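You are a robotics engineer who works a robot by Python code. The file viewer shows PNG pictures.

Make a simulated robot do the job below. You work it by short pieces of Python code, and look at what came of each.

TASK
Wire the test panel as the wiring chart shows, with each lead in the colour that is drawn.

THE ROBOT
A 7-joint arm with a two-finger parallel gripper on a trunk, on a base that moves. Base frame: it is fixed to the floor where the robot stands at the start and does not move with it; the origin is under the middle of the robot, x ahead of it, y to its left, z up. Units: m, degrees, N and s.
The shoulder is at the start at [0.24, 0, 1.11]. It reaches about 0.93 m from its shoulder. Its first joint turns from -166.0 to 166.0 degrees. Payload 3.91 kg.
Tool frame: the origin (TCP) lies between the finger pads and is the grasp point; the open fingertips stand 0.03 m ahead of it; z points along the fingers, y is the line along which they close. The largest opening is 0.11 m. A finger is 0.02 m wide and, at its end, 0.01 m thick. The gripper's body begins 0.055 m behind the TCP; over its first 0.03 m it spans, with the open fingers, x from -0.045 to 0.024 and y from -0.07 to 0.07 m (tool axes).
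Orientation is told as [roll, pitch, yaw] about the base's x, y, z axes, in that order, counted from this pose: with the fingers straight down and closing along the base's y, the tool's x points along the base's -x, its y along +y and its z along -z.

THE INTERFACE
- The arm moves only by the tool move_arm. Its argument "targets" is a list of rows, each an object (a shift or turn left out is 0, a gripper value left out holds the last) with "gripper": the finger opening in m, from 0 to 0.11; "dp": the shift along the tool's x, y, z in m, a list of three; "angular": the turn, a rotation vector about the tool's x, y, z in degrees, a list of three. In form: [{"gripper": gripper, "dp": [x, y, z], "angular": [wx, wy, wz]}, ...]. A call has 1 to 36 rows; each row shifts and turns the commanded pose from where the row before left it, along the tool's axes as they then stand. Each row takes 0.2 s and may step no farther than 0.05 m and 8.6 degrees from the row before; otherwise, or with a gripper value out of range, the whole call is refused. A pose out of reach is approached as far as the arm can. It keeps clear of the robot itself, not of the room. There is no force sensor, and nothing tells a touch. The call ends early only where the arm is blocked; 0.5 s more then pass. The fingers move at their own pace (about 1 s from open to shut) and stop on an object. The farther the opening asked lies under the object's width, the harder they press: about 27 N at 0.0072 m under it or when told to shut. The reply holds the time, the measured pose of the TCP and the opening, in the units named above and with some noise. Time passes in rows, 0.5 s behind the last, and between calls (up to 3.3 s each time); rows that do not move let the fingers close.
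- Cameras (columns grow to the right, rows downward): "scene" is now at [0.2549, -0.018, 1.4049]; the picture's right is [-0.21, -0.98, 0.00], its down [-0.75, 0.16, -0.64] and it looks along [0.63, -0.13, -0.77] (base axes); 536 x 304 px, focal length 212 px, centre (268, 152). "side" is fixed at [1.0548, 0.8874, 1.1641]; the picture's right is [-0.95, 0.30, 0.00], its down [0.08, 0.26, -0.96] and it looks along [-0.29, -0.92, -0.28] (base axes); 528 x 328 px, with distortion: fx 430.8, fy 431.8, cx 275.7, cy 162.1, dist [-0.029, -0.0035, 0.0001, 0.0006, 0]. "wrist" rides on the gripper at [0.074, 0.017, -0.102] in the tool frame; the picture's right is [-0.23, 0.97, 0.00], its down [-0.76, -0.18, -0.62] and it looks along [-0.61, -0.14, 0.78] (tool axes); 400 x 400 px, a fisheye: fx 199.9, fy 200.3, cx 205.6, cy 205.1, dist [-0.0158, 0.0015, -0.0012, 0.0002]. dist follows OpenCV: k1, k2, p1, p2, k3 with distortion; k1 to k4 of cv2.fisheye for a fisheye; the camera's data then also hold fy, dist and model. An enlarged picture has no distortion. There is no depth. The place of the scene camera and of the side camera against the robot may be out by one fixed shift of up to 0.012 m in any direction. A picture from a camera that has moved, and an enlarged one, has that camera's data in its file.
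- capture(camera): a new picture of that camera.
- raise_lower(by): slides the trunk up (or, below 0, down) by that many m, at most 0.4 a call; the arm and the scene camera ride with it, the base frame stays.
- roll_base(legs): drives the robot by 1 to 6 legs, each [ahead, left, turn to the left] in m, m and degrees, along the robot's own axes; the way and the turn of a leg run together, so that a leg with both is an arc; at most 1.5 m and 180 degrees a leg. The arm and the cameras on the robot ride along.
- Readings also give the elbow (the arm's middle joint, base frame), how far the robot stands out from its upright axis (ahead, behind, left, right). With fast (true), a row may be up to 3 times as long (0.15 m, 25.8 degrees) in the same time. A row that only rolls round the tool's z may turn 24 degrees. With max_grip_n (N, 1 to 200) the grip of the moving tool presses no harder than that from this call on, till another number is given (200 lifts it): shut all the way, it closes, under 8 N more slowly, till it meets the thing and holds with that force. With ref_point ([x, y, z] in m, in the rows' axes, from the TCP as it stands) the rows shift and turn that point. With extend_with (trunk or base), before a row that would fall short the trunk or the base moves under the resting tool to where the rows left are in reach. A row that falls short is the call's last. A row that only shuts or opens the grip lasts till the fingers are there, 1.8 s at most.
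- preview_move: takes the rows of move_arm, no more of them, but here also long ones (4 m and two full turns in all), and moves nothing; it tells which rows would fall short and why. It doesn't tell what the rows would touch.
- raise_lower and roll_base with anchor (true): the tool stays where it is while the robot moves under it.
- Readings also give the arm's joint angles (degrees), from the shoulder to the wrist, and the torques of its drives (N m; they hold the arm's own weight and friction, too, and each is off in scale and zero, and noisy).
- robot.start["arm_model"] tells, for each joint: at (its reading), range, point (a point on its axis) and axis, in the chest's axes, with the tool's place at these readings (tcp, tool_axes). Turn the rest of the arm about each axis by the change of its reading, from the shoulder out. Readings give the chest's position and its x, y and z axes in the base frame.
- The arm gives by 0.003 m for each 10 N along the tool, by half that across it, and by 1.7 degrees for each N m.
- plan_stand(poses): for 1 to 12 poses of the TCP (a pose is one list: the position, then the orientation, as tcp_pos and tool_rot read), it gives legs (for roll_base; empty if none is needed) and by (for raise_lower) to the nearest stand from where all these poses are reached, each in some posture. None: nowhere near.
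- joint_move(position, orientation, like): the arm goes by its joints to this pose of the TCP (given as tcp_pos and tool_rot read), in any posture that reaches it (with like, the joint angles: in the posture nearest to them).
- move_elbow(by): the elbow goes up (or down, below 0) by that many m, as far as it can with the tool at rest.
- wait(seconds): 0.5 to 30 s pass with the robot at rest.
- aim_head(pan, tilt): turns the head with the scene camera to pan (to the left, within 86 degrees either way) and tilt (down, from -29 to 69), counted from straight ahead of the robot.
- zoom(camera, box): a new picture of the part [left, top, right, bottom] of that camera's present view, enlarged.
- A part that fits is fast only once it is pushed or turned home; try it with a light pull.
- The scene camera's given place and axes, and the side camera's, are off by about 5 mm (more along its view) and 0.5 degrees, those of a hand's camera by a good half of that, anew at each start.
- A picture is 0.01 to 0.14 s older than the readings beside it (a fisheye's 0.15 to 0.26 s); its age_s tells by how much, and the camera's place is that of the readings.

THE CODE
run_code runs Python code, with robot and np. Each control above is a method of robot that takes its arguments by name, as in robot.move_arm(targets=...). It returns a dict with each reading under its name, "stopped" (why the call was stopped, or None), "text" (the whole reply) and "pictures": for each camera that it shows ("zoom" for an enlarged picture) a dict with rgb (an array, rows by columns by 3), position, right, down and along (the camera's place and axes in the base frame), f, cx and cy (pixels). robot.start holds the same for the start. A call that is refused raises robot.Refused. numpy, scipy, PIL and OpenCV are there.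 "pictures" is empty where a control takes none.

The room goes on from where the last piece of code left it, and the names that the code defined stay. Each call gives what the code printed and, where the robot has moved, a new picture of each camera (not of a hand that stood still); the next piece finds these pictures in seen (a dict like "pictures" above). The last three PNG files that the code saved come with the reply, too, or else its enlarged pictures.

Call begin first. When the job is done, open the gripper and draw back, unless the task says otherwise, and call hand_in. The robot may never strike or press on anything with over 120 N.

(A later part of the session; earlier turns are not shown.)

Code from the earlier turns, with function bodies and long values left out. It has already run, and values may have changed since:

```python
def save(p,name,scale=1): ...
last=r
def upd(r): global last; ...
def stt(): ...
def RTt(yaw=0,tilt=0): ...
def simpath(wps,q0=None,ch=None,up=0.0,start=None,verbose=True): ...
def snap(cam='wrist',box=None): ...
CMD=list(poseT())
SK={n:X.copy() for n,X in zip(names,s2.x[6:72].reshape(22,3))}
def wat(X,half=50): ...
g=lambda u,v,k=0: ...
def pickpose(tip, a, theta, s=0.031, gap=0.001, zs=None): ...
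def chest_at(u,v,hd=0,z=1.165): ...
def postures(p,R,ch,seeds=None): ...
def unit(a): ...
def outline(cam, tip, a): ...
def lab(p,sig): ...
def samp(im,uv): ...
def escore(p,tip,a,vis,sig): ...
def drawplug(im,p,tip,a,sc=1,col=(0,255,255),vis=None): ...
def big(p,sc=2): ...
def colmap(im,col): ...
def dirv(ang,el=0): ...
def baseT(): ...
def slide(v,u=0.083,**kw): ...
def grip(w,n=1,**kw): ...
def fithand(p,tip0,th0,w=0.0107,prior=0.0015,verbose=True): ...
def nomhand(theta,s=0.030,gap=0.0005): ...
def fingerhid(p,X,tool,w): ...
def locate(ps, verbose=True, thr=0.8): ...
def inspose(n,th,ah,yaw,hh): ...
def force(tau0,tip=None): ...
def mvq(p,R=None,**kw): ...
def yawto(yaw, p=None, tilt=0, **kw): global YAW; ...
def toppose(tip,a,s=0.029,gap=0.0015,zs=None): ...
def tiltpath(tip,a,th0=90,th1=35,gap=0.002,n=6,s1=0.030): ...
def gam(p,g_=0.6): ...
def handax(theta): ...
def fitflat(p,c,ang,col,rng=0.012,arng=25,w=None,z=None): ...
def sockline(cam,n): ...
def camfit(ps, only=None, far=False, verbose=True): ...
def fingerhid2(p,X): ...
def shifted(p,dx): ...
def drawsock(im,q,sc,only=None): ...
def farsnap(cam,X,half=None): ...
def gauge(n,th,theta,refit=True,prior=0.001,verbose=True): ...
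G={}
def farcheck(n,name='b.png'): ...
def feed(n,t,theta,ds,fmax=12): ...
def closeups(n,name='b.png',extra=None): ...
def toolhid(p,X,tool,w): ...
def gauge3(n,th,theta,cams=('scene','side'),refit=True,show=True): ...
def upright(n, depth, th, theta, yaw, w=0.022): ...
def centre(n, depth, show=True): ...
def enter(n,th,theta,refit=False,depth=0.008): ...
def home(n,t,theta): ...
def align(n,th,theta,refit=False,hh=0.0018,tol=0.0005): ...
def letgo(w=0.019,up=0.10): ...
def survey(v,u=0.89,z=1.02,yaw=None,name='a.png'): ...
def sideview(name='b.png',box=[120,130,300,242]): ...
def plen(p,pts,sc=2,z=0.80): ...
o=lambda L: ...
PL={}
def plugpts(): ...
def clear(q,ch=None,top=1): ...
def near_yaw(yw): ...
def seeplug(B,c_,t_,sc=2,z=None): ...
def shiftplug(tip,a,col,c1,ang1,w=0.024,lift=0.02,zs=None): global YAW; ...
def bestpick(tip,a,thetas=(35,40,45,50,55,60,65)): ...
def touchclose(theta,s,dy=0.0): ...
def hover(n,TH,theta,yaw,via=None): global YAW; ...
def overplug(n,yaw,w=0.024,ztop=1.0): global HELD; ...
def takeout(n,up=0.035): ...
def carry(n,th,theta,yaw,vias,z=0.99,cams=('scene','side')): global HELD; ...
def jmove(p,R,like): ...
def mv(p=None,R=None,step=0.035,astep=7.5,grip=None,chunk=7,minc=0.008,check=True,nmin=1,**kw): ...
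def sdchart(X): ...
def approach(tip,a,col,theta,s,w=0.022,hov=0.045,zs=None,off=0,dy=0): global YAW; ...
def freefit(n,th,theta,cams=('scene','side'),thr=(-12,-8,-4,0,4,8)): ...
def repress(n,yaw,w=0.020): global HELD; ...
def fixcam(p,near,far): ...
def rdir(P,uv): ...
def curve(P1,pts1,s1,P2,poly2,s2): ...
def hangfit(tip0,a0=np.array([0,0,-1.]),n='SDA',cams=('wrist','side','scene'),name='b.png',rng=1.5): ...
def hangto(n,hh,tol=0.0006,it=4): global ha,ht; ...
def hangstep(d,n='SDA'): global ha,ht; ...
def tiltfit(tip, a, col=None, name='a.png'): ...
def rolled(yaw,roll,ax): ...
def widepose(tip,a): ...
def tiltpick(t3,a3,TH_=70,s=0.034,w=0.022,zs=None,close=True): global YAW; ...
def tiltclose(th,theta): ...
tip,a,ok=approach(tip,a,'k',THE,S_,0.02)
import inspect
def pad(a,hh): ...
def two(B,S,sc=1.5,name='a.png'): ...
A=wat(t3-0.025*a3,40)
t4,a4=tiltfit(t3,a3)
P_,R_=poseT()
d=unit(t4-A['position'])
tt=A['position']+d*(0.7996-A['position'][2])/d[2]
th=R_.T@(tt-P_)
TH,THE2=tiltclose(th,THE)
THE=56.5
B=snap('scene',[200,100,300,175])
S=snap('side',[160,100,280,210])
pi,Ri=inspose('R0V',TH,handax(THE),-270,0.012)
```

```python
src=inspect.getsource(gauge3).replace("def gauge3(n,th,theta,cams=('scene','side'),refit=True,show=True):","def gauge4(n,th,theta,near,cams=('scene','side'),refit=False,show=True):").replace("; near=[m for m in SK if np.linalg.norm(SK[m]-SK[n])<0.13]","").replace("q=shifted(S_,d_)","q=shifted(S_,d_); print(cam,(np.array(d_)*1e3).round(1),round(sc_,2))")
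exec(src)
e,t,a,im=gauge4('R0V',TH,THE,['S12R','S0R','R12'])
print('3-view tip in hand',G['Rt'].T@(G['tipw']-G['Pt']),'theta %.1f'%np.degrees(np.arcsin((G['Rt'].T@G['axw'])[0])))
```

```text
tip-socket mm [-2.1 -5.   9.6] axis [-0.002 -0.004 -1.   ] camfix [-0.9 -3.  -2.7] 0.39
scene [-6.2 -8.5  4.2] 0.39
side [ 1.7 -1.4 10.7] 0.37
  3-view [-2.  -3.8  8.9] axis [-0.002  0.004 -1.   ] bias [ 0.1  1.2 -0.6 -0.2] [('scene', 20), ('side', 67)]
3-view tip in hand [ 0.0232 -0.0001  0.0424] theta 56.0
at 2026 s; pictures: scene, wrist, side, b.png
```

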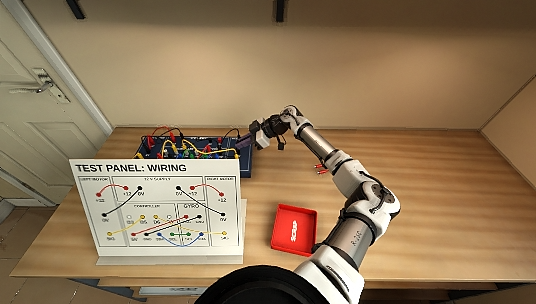

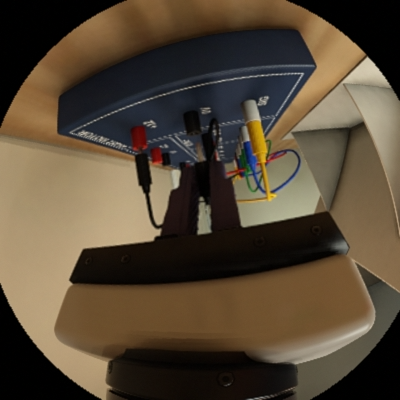

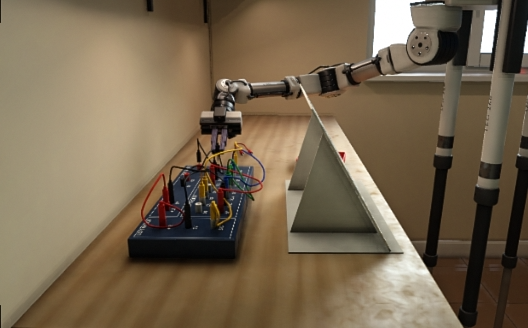

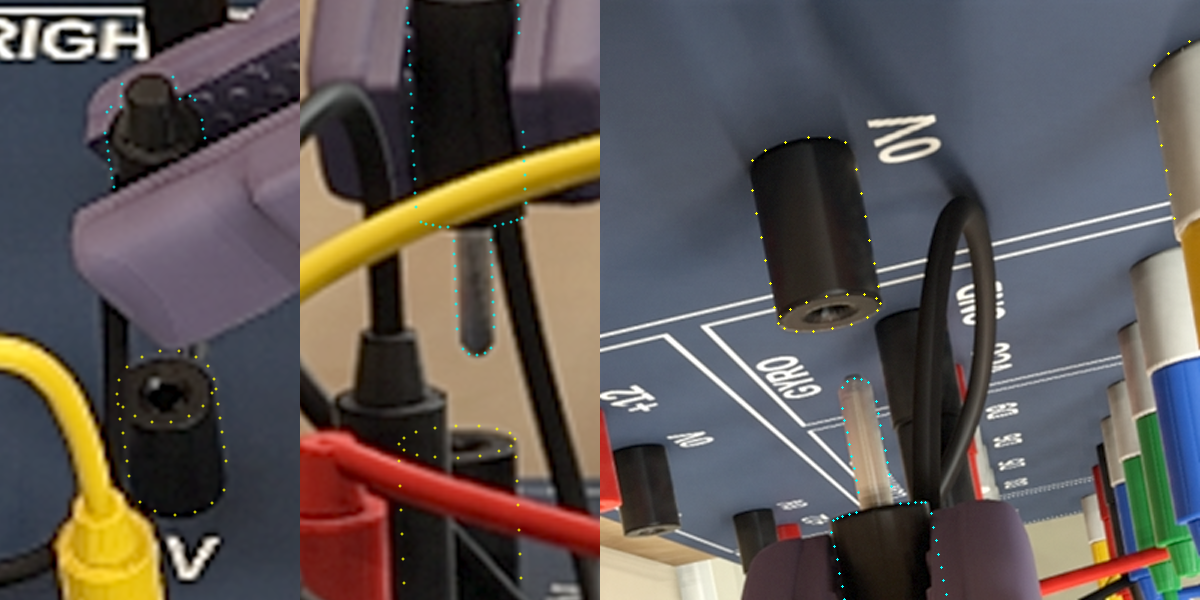

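```python
TH=np.array([0.0232,0,0.0424]); THE=56.3
t,e=enter('R0V',TH,THE); print(e)
B=snap('scene',[215,125,270,165]); S=snap('side',[190,130,260,190]); two(B,S,1.2,'b.png')
```

```text
tip-socket mm [-2.  -3.6  8.8] axis [-0.002 -0.    -1.   ] camfix [-0.8 -2.9 -2.8] 0.38
tip-socket mm [0.4 0.1 2.2] axis [-0. -0. -1.] camfix [-1.1 -2.6 -2.2] 0.39
enter  1:[-0. -0.  1.] 3:[-0.  1.  2.] 5:[1. 4. 3.]
tip-socket mm [-0.1  1.5 -5. ] axis [ 0.     0.006 -1.   ] camfix [-0.3 -2.  -1.6] 0.41
tip-socket mm [-0.2  1.5 -6. ] axis [ 0.002  0.01  -1.   ] camfix [ 0.2 -2.9 -1.7] 0.39
tip-socket mm [-0.2  1.1 -9. ] axis [ 0.001  0.007 -1.   ] camfix [-1.1 -1.7 -2.1] 0.38
[-0.0002  0.0011 -0.009 ]
(365, 643, 3) (394, 634, 3)
at 2035 s; pictures: scene, wrist, side, a.png, b.png
```

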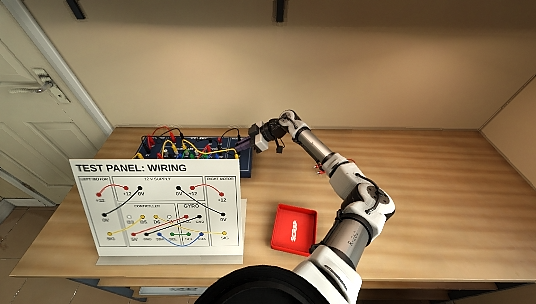

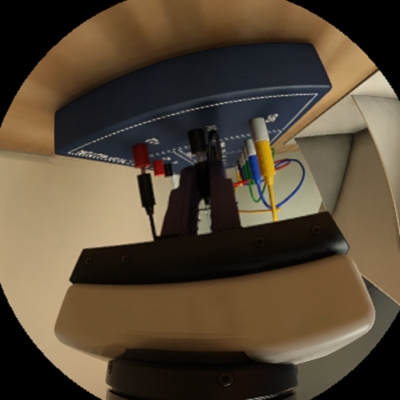

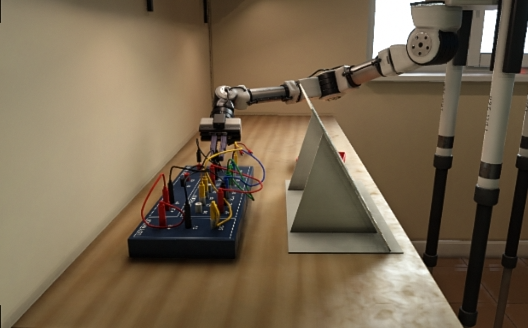

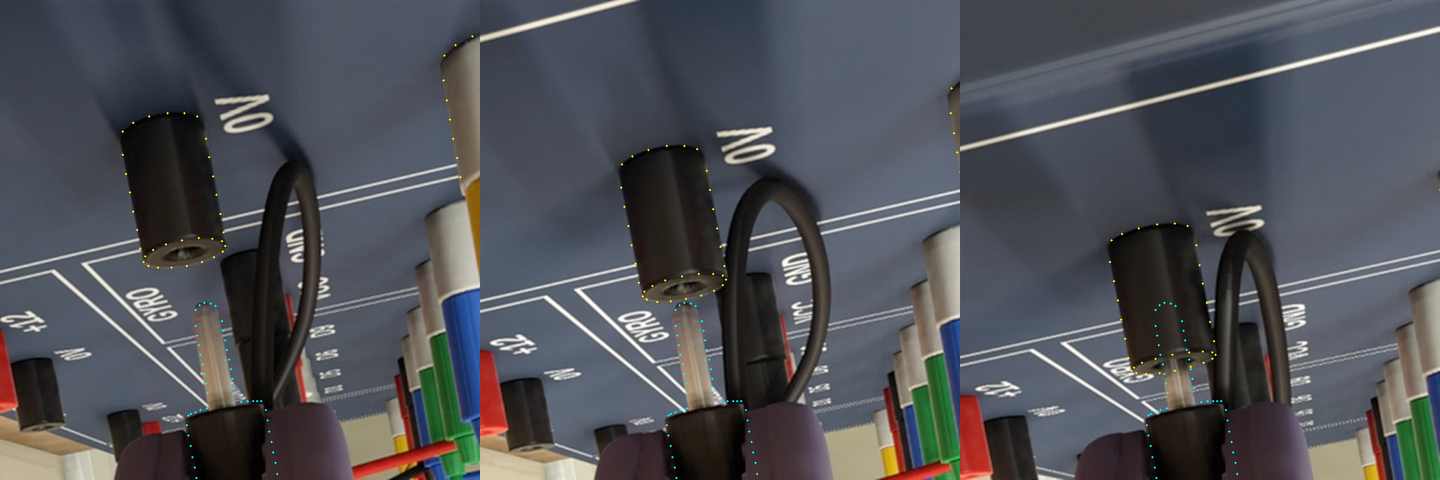

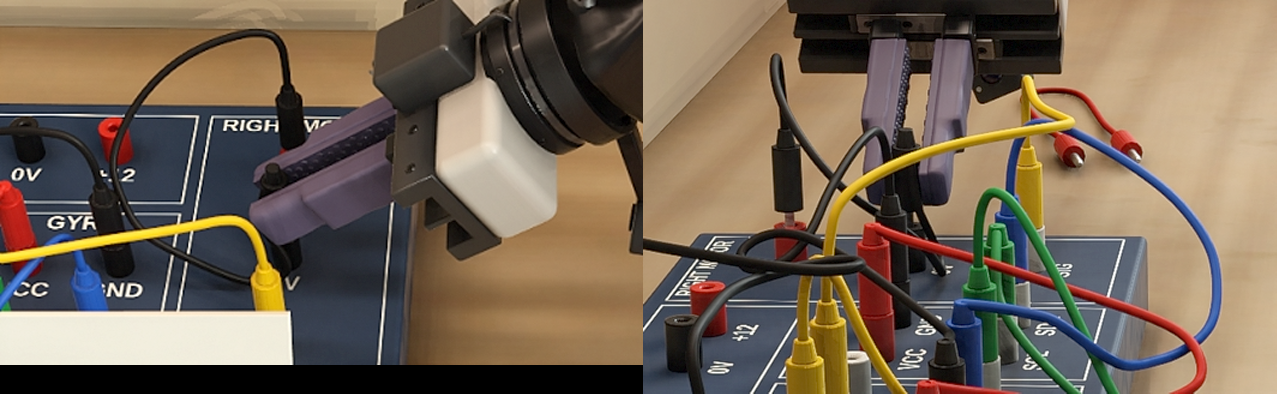

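```python
e=home('R0V',t,THE); print(e)
```

```text
home  12:4 14:6 16:8 18:7 20:7 22:9 24:12 26:16
tip-socket mm [ -0.1   1.4 -16.4] axis [ 0.006  0.024 -1.   ] camfix [-0.7 -2.8 -2.6] 0.39
tip-socket mm [ -0.1   1.4 -16.4] axis [-0.004  0.004 -1.   ] camfix [-0.8 -2.8 -1.7] 0.39
light pull 0.3 N, moved 0.0 mm
tip-socket mm [ -0.1   1.4 -16.4] axis [ 0.002  0.009 -1.   ] camfix [-0.  -3.3 -2.4] 0.39
[-0.0001  0.0014 -0.0164]
at 2043 s; pictures: scene, wrist, side, a.png
```

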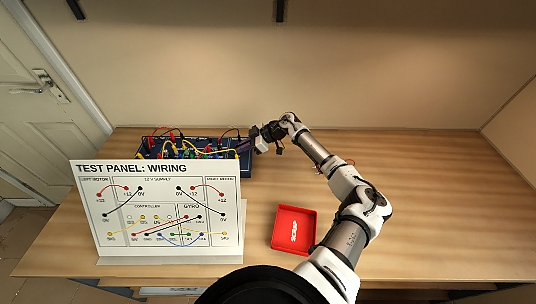

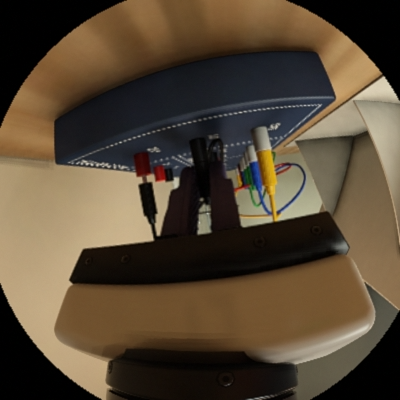

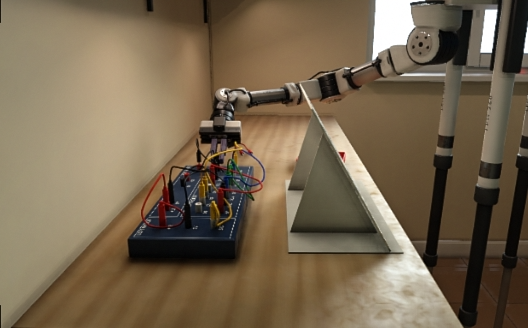

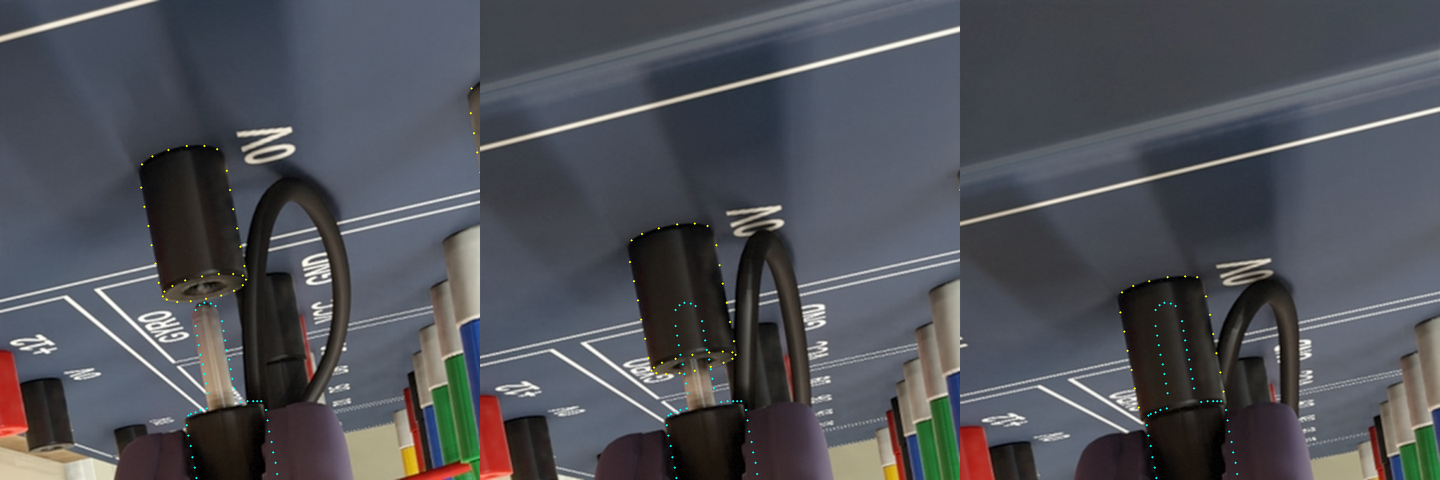

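```python
letgo(0.020,0.04); mv([0.90,-0.04,0.95],step=0.015); upd(robot.wait(seconds=0.6)); stt()
B=snap('scene',[205,120,265,165]); S=snap('side',[175,130,255,195]); two(B,S)
A=wat(SK['R0V']+[0.02,0.02,0.02],50); save(gam(big(A,2),0.55),'b.png')
```

```text
0.0197
t 2048.2 T tcp [ 0.9001 -0.0391  0.9487] z [-0.004  0.833 -0.553] x [ 0.004 -0.553 -0.833] w 0.0197 q [55.3, 72.9, -83.0, 74.4, -53.6, 76.8, 101.2] elb [ 0.552 -0.287  1.065] wr [ 0.9   -0.21   1.063]
(456, 804, 3) (492, 792, 3)
at 2048 s; pictures: scene, wrist, side, a.png, b.png
```

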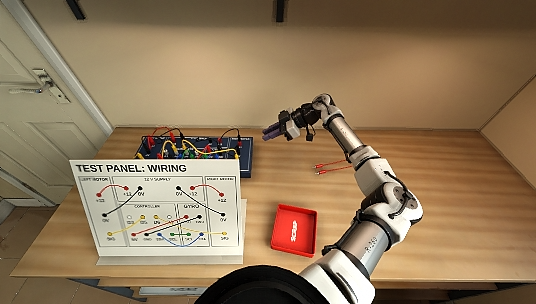

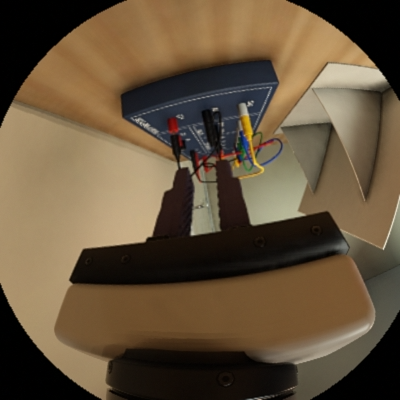

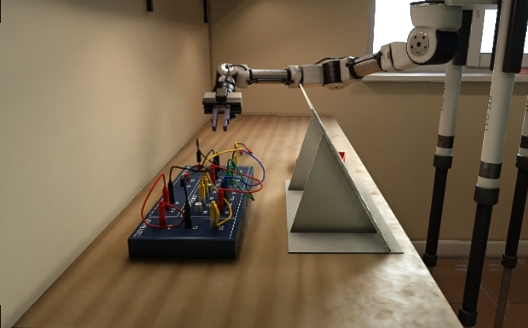

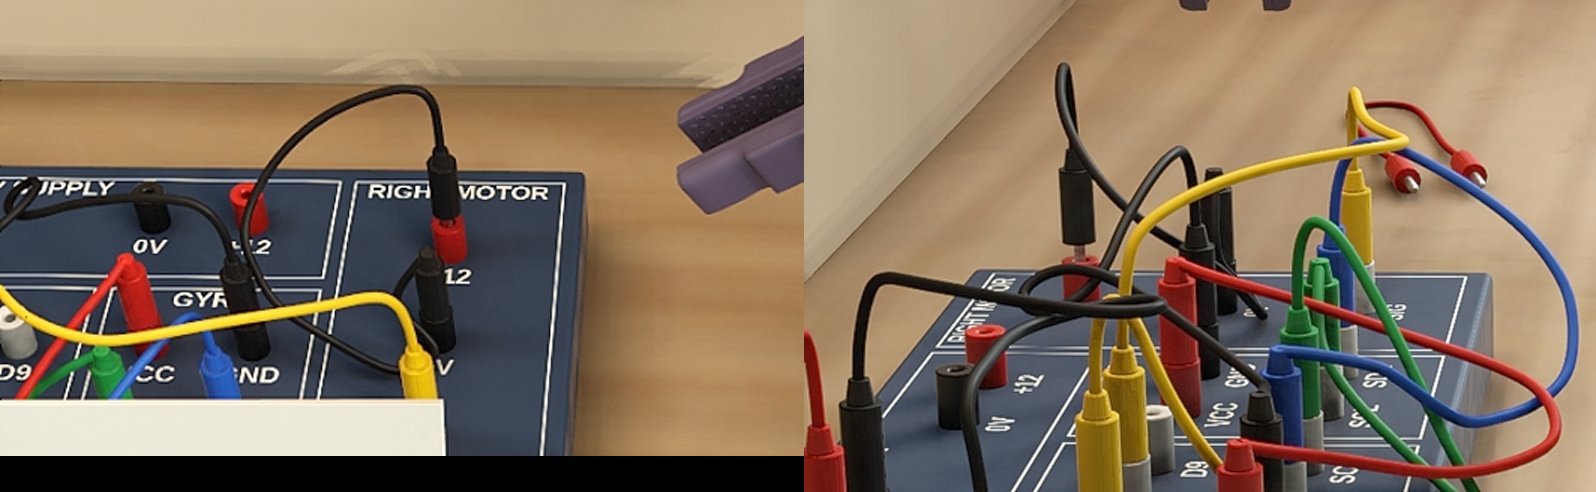

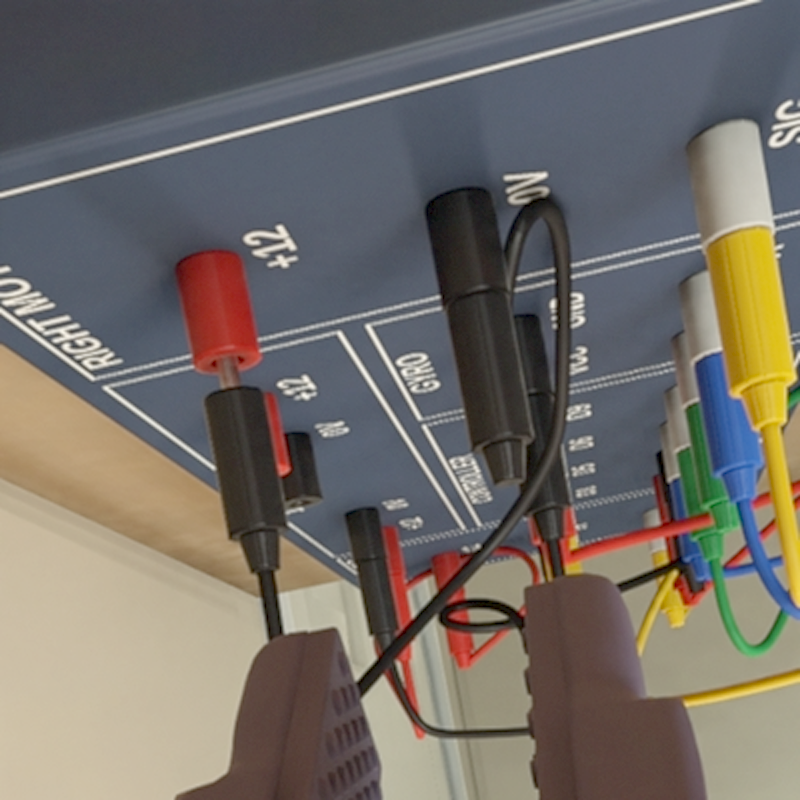

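```python
mv([0.925,0.0,1.01],RTt(-270,15),step=0.02); mv([0.935,0.05,1.01],RTt(-270,0),step=0.02)
overplug('R12',-270,w=0.024,ztop=1.0); stt()
B=snap('scene',[205,110,275,165]); S=snap('side',[165,110,255,195]); two(B,S,1.2,'b.png')
```

```text
tip-socket mm [-2.6 -0.3 21.1] axis [-0.001 -0.004 -1.   ] camfix [-1.2 -1.2  0.1] 0.41
tip-socket mm [-0.7 -1.4 -8.9] axis [-0.001 -0.004 -1.   ] camfix [ 0.8 -1.5 -0.8] 0.40
tip-socket mm [ 0.4 -1.3 -7.9] axis [-0.001 -0.005 -1.   ] camfix [-1.  -2.7 -0.1] 0.40
tip-socket mm [ 0.4 -0.3 -8. ] axis [ 0.001 -0.003 -1.   ] camfix [-1.6 -1.4 -1.9] 0.41
t 2057.1 T tcp [0.943  0.0844 0.9026] z [-0.002 -0.007 -1.   ] x [ 0.003 -1.     0.007] w 0.0238 q [23.6, 93.6, -104.7, 69.5, -81.5, 77.9, 134.1] elb [ 0.667 -0.137  1.177] wr [0.942 0.084 1.106]
(365, 643, 3) (394, 634, 3)
at 2057 s; pictures: scene, wrist, side, a.png, b.png
```

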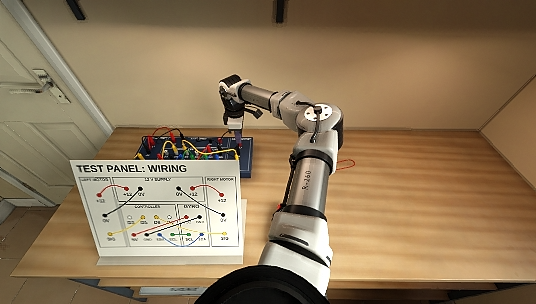

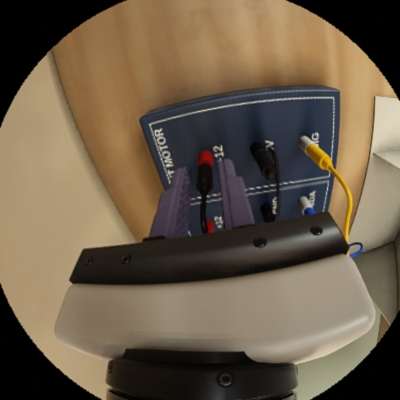

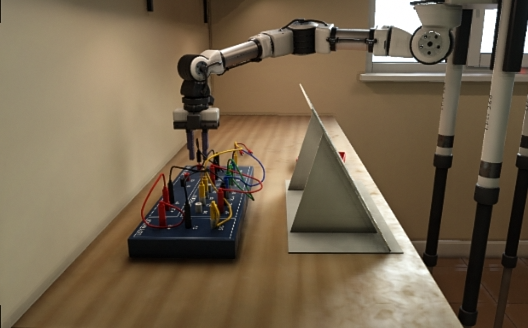

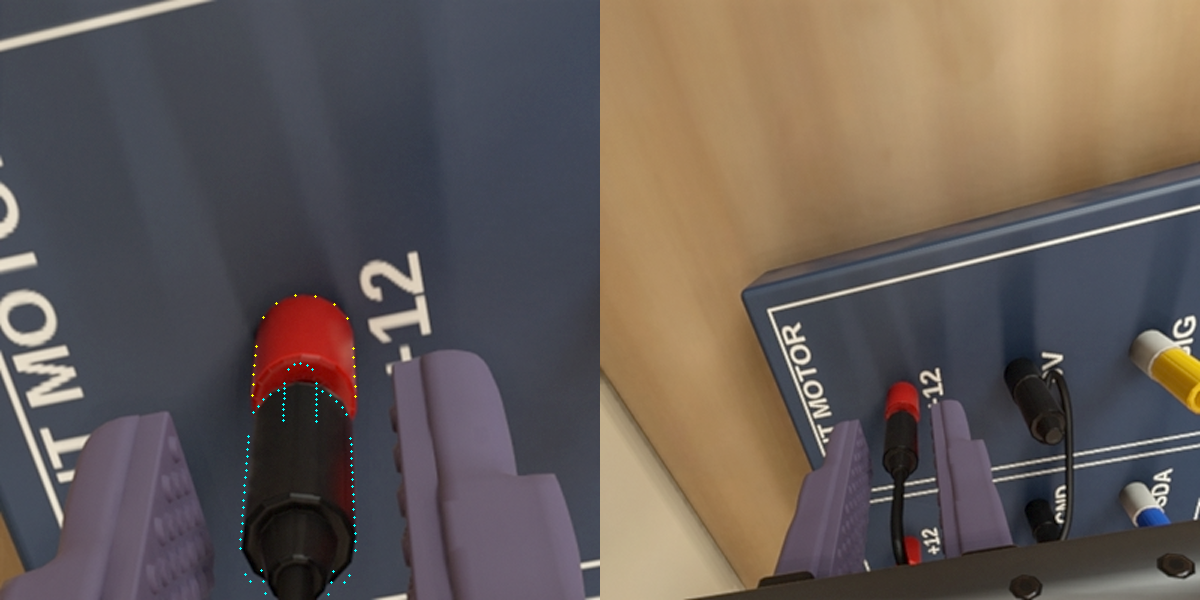

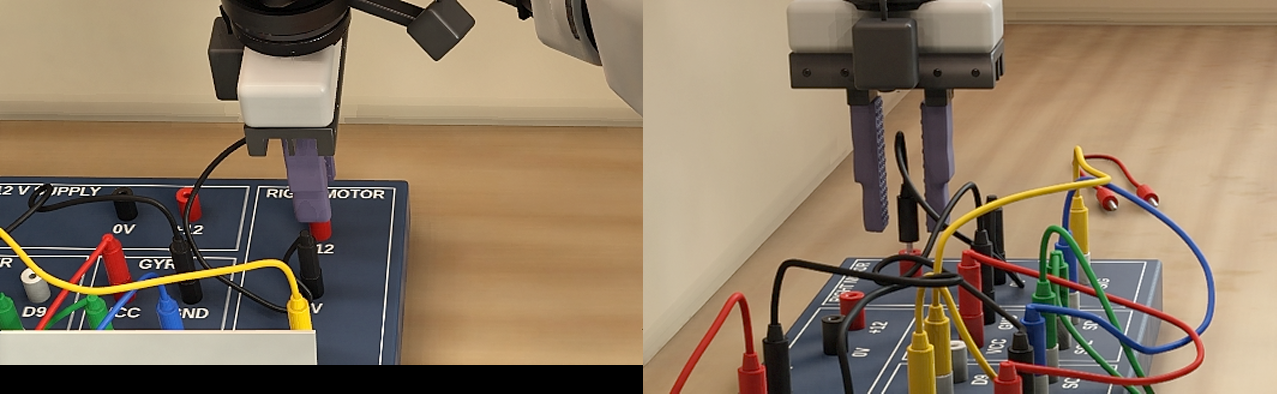

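```python
th,THE=takeout('R12',up=0.045); stt()
for yw in (-150,-135,-120):
    p,R=inspose('S0R',th,handax(THE),yw,-0.016)
    r=simpath([([0.935,0.11,0.97],RTt(-225)),([0.925,0.16,0.975],RTt(-180)),([0.945,0.2,0.975],RTt(yw)),(p,R)],verbose=False,up=0.1); print(yw,[(x[0],round(x[2])) for x in r],clear(r[-1][3],top=3))
```

```text
0.0108 0.0108
tip-socket mm [ 0.1 -0.4 -7.6] axis [-0.001 -0.003 -1.   ] camfix [-1.5 -1.4 -1.5] 0.42
pull  [ 1.  0. -3.] [-1. -0.  0.] [ 2.  0. -1.] [ 2. -0. -0.] [ 1.  0. -0.]
fithand 0.293 [ 0.22  0.49 -0.07 -0.04  0.08] tip [0.0001 0.     0.0542] theta -0.1
from socket [-0.0004  0.      0.054 ] -> tip [-0.0004  0.      0.0552] theta -0.1
t 2063.0 T tcp [0.9435 0.083  0.9478] z [ 0.    -0.005 -1.   ] x [ 0.005 -1.     0.005] w 0.0107 q [24.2, 97.2, -102.4, 70.1, -79.1, 81.2, 133.8] elb [ 0.664 -0.138  1.204] wr [0.943 0.083 1.152]
-150 [((0.071, 'wall', 'body'), 21), ((0.058, 'wall', 'cam'), 8), ((0.04, 'wall', 'cam'), 2), ((0.028, 'plugs', 'body'), 0)] [(0.028, 'plugs', 'body'), (0.028, 'wall', 'cam'), (0.071, 'plugs', 'neck')]
-135 [((0.071, 'wall', 'body'), 21), ((0.058, 'wall', 'cam'), 8), ((0.046, 'wall', 'cam'), 0), ((0.029, 'plugs', 'body'), 0)] [(0.029, 'plugs', 'body'), (0.037, 'wall', 'cam'), (0.071, 'plugs', 'neck')]
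-120 [((0.071, 'wall', 'body'), 21), ((0.058, 'wall', 'cam'), 8), ((0.05, 'wall', 'cam'), 0), ((0.027, 'plugs', 'body'), 0)] [(0.027, 'plugs', 'body'), (0.05, 'wall', 'cam'), (0.071, 'plugs', 'neck')]
at 2063 s; pictures: scene, wrist, side, c.png
```

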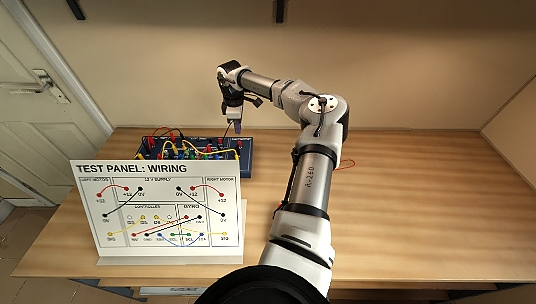

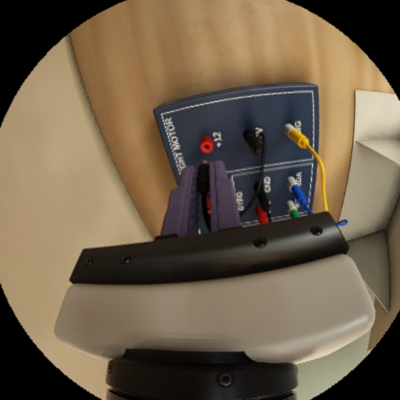

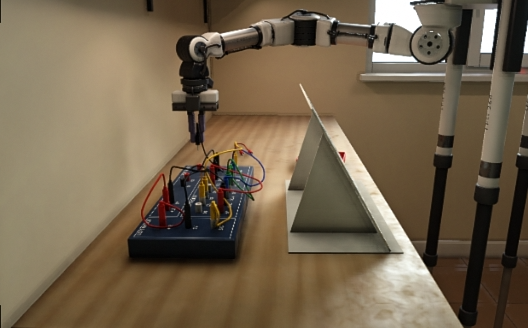

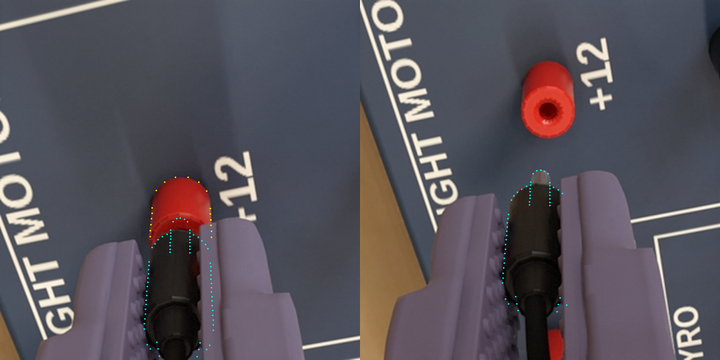

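```python
HELD=None
yawto(-225,[0.935,0.105,0.97],step=0.02); yawto(-180,[0.925,0.15,0.98],step=0.02); yawto(-135,[0.945,0.195,0.975],step=0.02); upd(robot.wait(seconds=0.6)); stt()
B=snap('scene',[185,105,265,165]); S=snap('side',[160,100,265,200]); two(B,S,1.5,'a.png')
```

```text
t 2069.0 T tcp [0.9432 0.1944 0.9733] z [ 0.001 -0.004 -1.   ] x [ 0.703  0.711 -0.002] w 0.0109 q [10.8, 95.1, -96.4, 60.7, -82.6, 87.0, 3.9] elb [ 0.681 -0.057  1.193] wr [0.943 0.192 1.178]
(456, 804, 3) (492, 792, 3)
at 2069 s; pictures: scene, wrist, side, a.png
```

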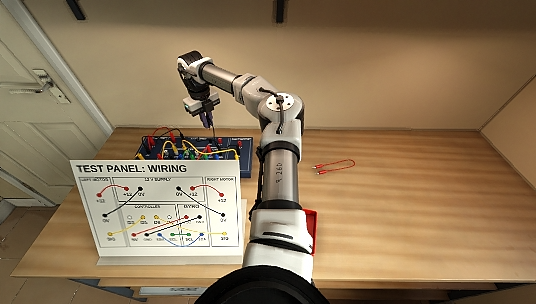

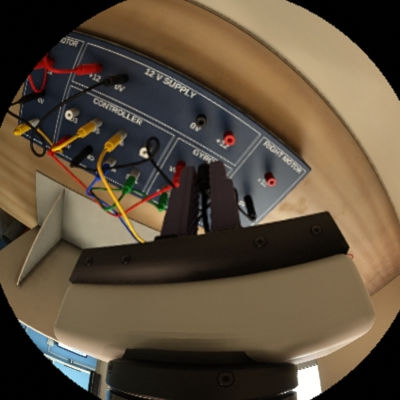

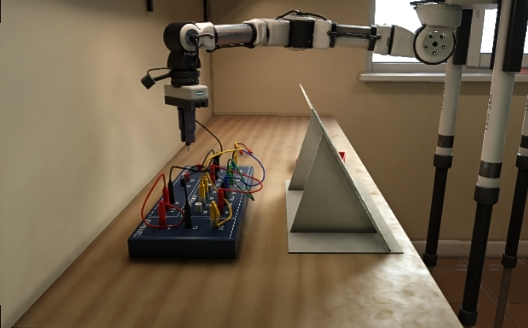

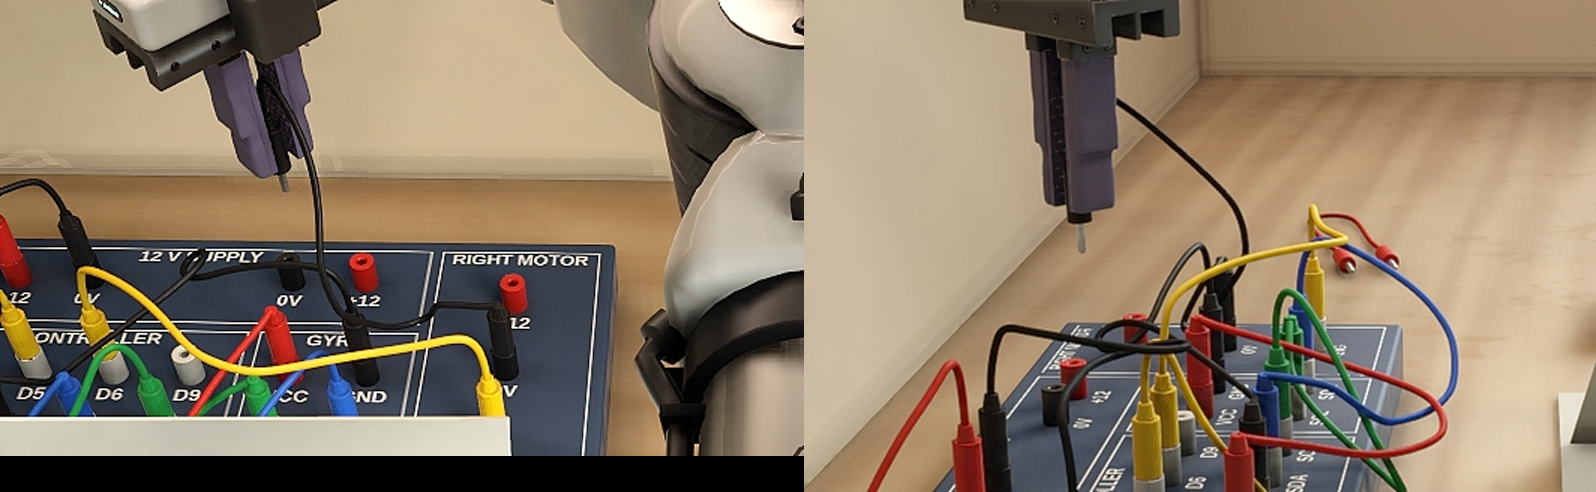

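```python
p,R=inspose('S0R',th,handax(THE),-135,0.012)
mv([p[0],p[1],0.96],R,step=0.015); mv(p,R,step=0.012); stt(); print(clear(last['joint angles'],top=3))
e,t,a,im=gauge4('S0R',th,THE,['S12R','S0R','R12'])
print('3-view tip in hand',G['Rt'].T@(G['tipw']-G['Pt']),'theta %.1f'%np.degrees(np.arcsin((G['Rt'].T@G['axw'])[0])))
```

```text
t 2072.5 T tcp [0.9561 0.2066 0.9205] z [ 0.    -0.005 -1.   ] x [ 0.703  0.711 -0.003] w 0.0109 q [-3.3, 107.9, -140.6, 53.8, -41.8, 65.7, -7.9] elb [0.673 0.021 1.25 ] wr [0.956 0.207 1.126]
[(0.038, 'wall', 'cam'), (0.052, 'plugs', 'body'), (0.093, 'plugs', 'neck')]
tip-socket mm [-1.2 -1.4  8.7] axis [ 0.001 -0.005 -1.   ] camfix [ 1.4 -0.4 -1.1] 0.43
scene [-5.9 -8.4  3.6] 0.24
side [ 0.5  5.  13.1] 0.38
  3-view [-1.  -1.   9.1] axis [ 0.028  0.023 -0.999] bias [0.3 0.3 0.4 1.1] [('scene', 51), ('side', 49)]
3-view tip in hand [ 0.0001 -0.      0.0547] theta 2.1
at 2073 s; pictures: scene, wrist, side, b.png
```

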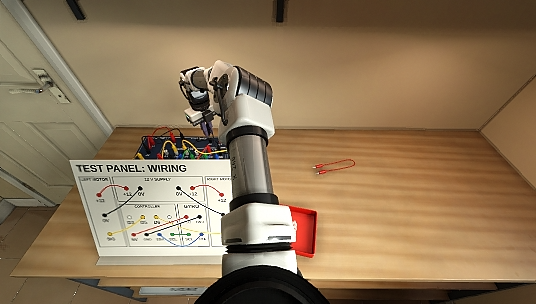

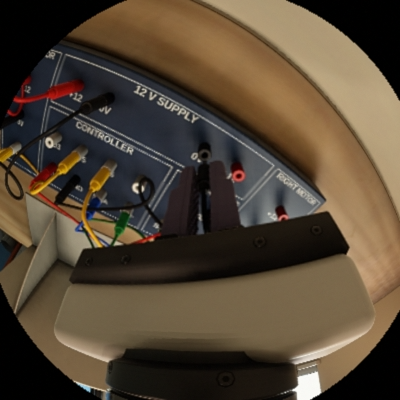

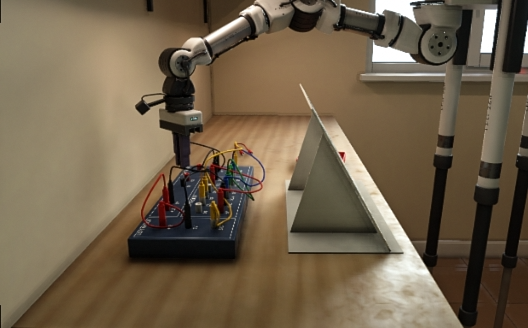

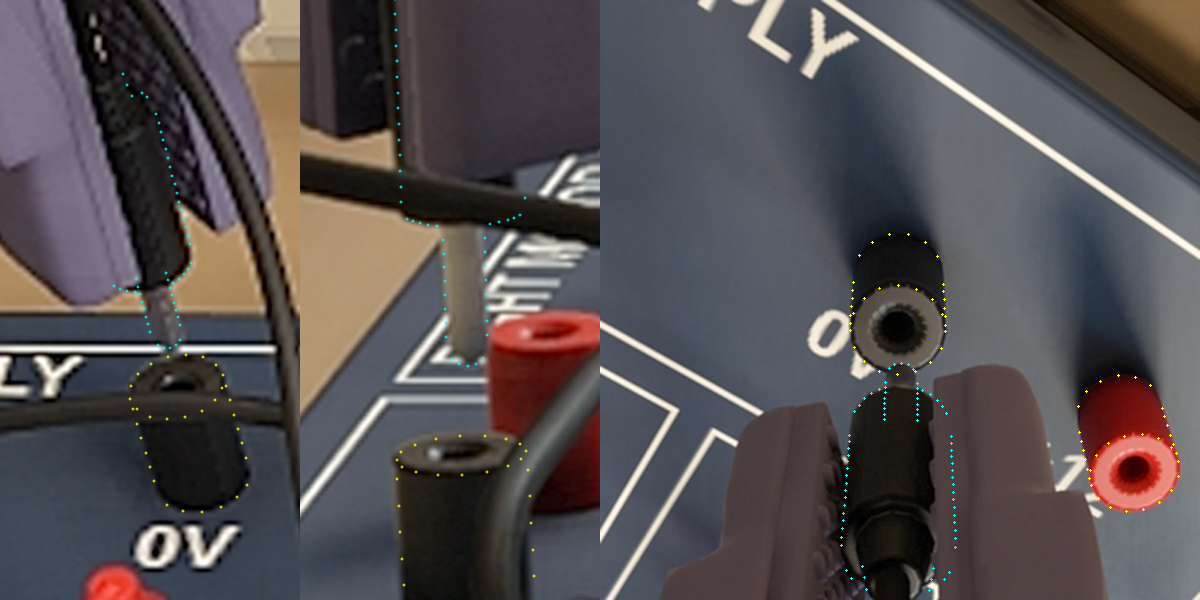

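```python
th=np.array([-0.0002,0,0.0550]); THE=0
t,e=enter('S0R',th,THE); e=home('S0R',t,THE); print(e); stt()
B=snap('scene',[185,105,265,165]); S=snap('side',[160,120,260,200]); two(B,S,1.3,'b.png')
```

```text
tip-socket mm [-1.  -1.3  9.3] axis [ 0.002 -0.003 -1.   ] camfix [ 1.5 -0.5 -0.8] 0.44
tip-socket mm [-1.2 -0.   2.7] axis [ 0.    -0.005 -1.   ] camfix [ 0.7 -0.4 -1.6] 0.43
tip-socket mm [-0.1  0.5  3.3] axis [ 0.    -0.004 -1.   ] camfix [ 0.7 -0.1 -1.2] 0.43
tip-socket mm [ 0.7 -0.6  1.5] axis [-0.    -0.004 -1.   ] camfix [ 1.4  0.1 -2.2] 0.43
tip-socket mm [ 0.8 -0.9  0.2] axis [-0.    -0.002 -1.   ] camfix [-0.2 -0.2 -0.1] 0.43
tip-socket mm [-0.4 -0.7  2.5] axis [ 0.    -0.001 -1.   ] camfix [ 1.2 -0.4 -0.5] 0.44
tip-socket mm [0.4 0.7 0.1] axis [ 0.002 -0.004 -1.   ] camfix [-0.   0.  -1.3] 0.43
enter  1:[-1. -0.  1.] 3:[-1. -0.  1.] 5:[-1. -3.  2.]
tip-socket mm [ 0.4  0.2 -3.6] axis [ 0.001 -0.007 -1.   ] camfix [-0.1  0.4 -0.4] 0.44
tip-socket mm [ 0.5  0.2 -7.6] axis [-0.002 -0.01  -1.   ] camfix [-0.   0.3 -1. ] 0.43
home  11:4 13:5 15:7 17:9 19:10 21:8 23:10 25:12 27:15
tip-socket mm [  0.4   0.  -15.9] axis [ 0.004 -0.003 -1.   ] camfix [ 0.3  0.6 -1. ] 0.40
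tip-socket mm [  0.3   0.  -15.7] axis [-0.001 -0.001 -1.   ] camfix [ 1.3 -1.  -1.4] 0.40
light pull -5.3 N, moved 0.2 mm
tip-socket mm [  0.3   0.  -15.8] axis [ 0.    -0.001 -1.   ] camfix [ 1.3 -1.  -1.4] 0.39
[ 0.0003  0.     -0.0158]
t 2097.2 T tcp [0.9584 0.206  0.8947] z [ 0.002 -0.002 -1.   ] x [0.703 0.711 0.   ] w 0.0109 q [1.0, 99.6, -125.3, 52.0, -59.3, 69.8, -3.2] elb [ 0.68  -0.001  1.209] wr [0.958 0.207 1.1  ]
(395, 697, 3) (426, 686, 3)
at 2097 s; pictures: scene, wrist, side, a.png, b.png
```

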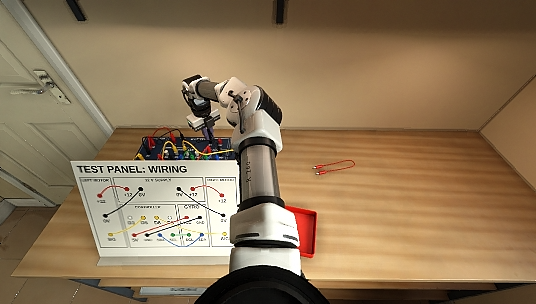

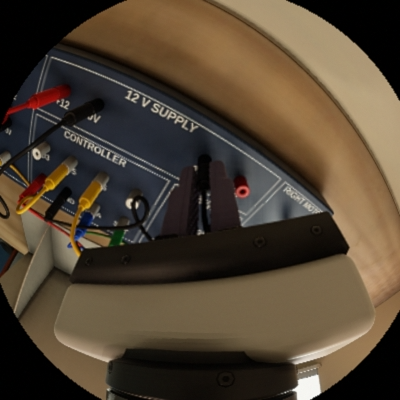

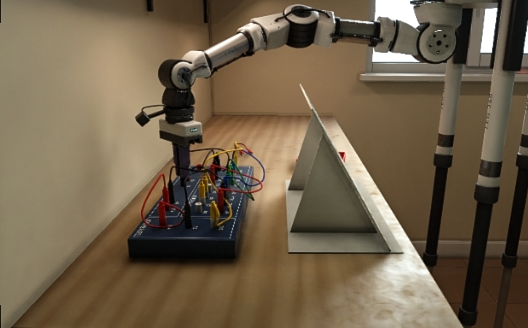

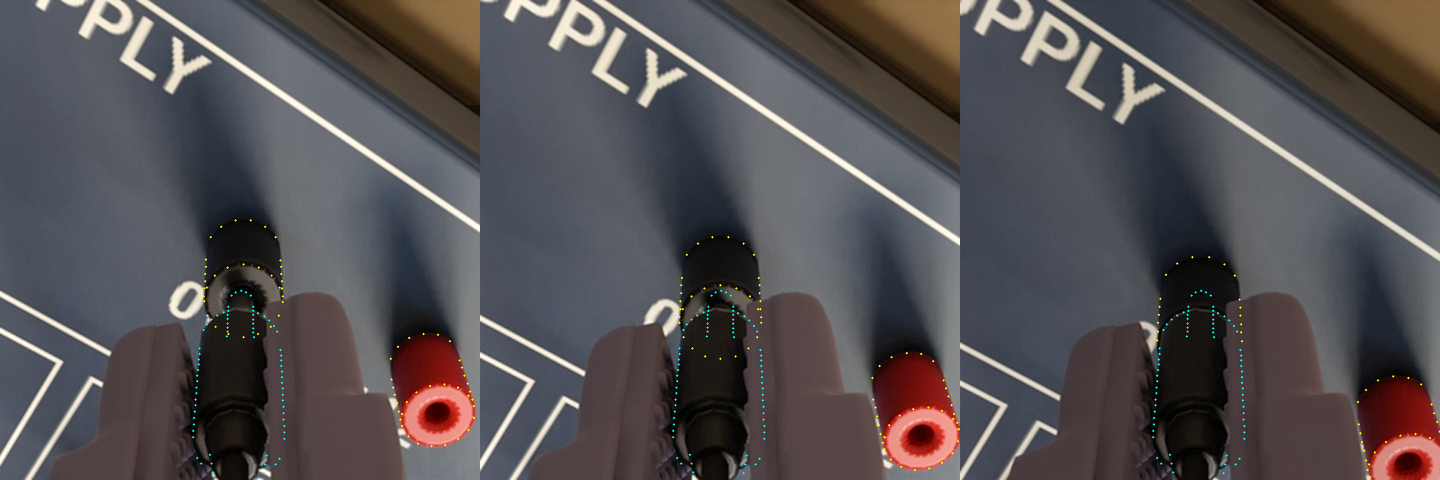

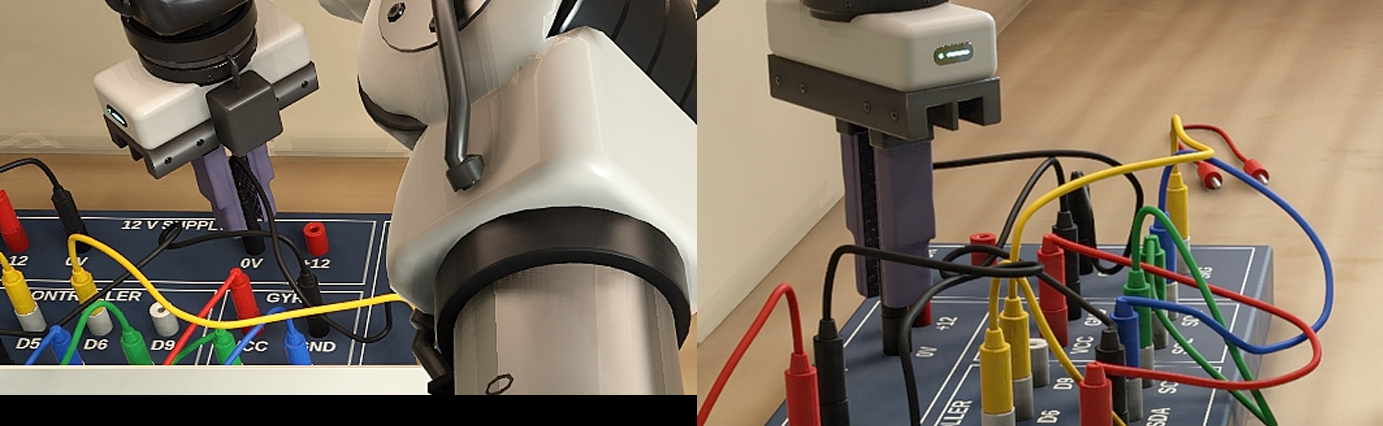

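```python
letgo(0.023,0.11); yawto(-135,[0.90,0.08,1.03]); yawto(-90,[0.86,-0.12,1.02]); upd(robot.wait(seconds=0.6)); stt()
B=snap('scene',[190,120,262,165]); S=snap('side',[160,135,250,200]); two(B,S,1.5,'a.png')
```

```text
0.0227
t 2105.4 T tcp [ 0.8593 -0.1229  1.0185] z [ 0.002  0.    -1.   ] x [-0.007  1.     0.   ] w 0.0227 q [56.1, 108.1, -99.1, 92.3, -72.1, 80.5, -57.4] elb [ 0.545 -0.291  1.273] wr [ 0.86  -0.122  1.223]
(456, 804, 3) (492, 792, 3)
at 2105 s; pictures: scene, wrist, side, a.png
```

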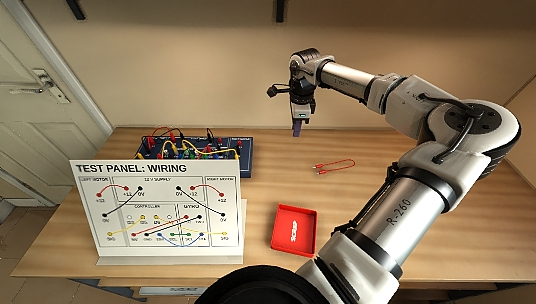

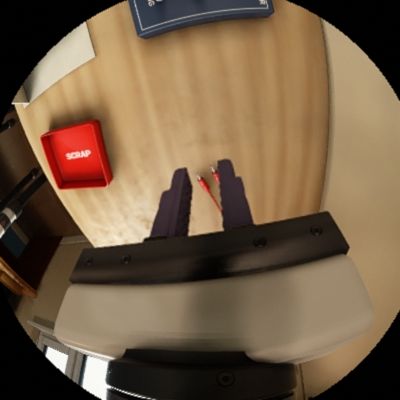

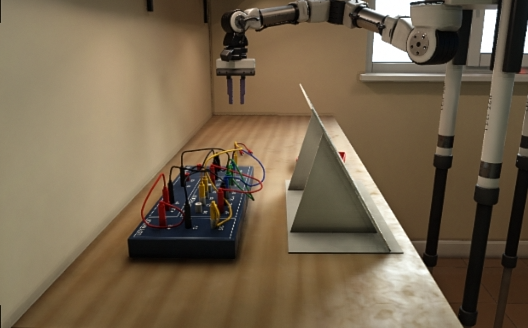

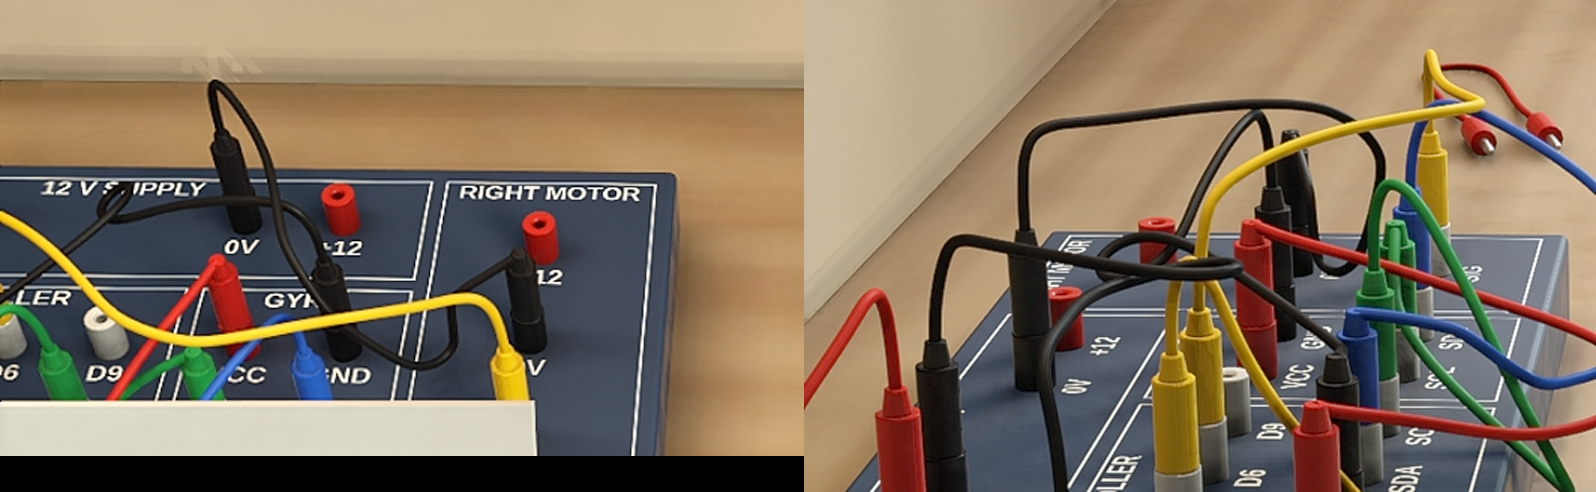

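```python
tip,a=PL['r1']; bestpick(tip,a,thetas=(40,45,50))
THE=45; S_=0.033
pp,Rp,yw=pickpose(tip,a,THE,s=S_); mv(pp+[0,0,0.12],Rp,step=0.025); YAW=near_yaw(yw)
tip,a,ok=approach(tip,a,'red',THE,S_,w=0.021); print(ok); stt()
```

```text
40 -78 (0.029, 'table', 'body') err 0.000 lim 9 [  49.   87. -138.   39.  -11.   92. -133.]
45 -78 (0.036, 'table', 'body') err 0.000 lim 10 [  51.   91. -137.   47.  -15.   85. -131.]
50 -78 (0.044, 'table', 'body') err 0.000 lim 9 [  52.   94. -138.   54.  -16.   79. -129.]
Traceback (most recent call last):
  File "code250", line 4, in <module>
    tip,a,ok=approach(tip,a,'red',THE,S_,w=0.021); print(ok); stt()
             ~~~~~~~~^^^^^^^^^^^^^^^^^^^^^^^^^^^^
  File "code90", line 12, in approach
    t2,a2=fitflat(A,tip-0.029*a,ang,col,w=last['width'],z=z,rng=0.009); ims.append(gam(drawplug(big(A,1.1),A,t2,a2,1.1),0.8))
          ~~~~~~~^^^^^^^^^^^^^^^^^^^^^^^^^^^^^^^^^^^^^^^^^^^^^^^^^^^^^
  File "code43", line 4, in fitflat
    im,aa,bb=rect(p,[c[0],c[1],z],rng+0.026,res); m=colmap(im,col).astype(np.float32)
                                                    ^^^^^^^^^^^^^^^^^^^^^
AttributeError: 'NoneType' object has no attribute 'astype'
at 2109 s; pictures: scene, wrist, side, 4030_zoom.png
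```

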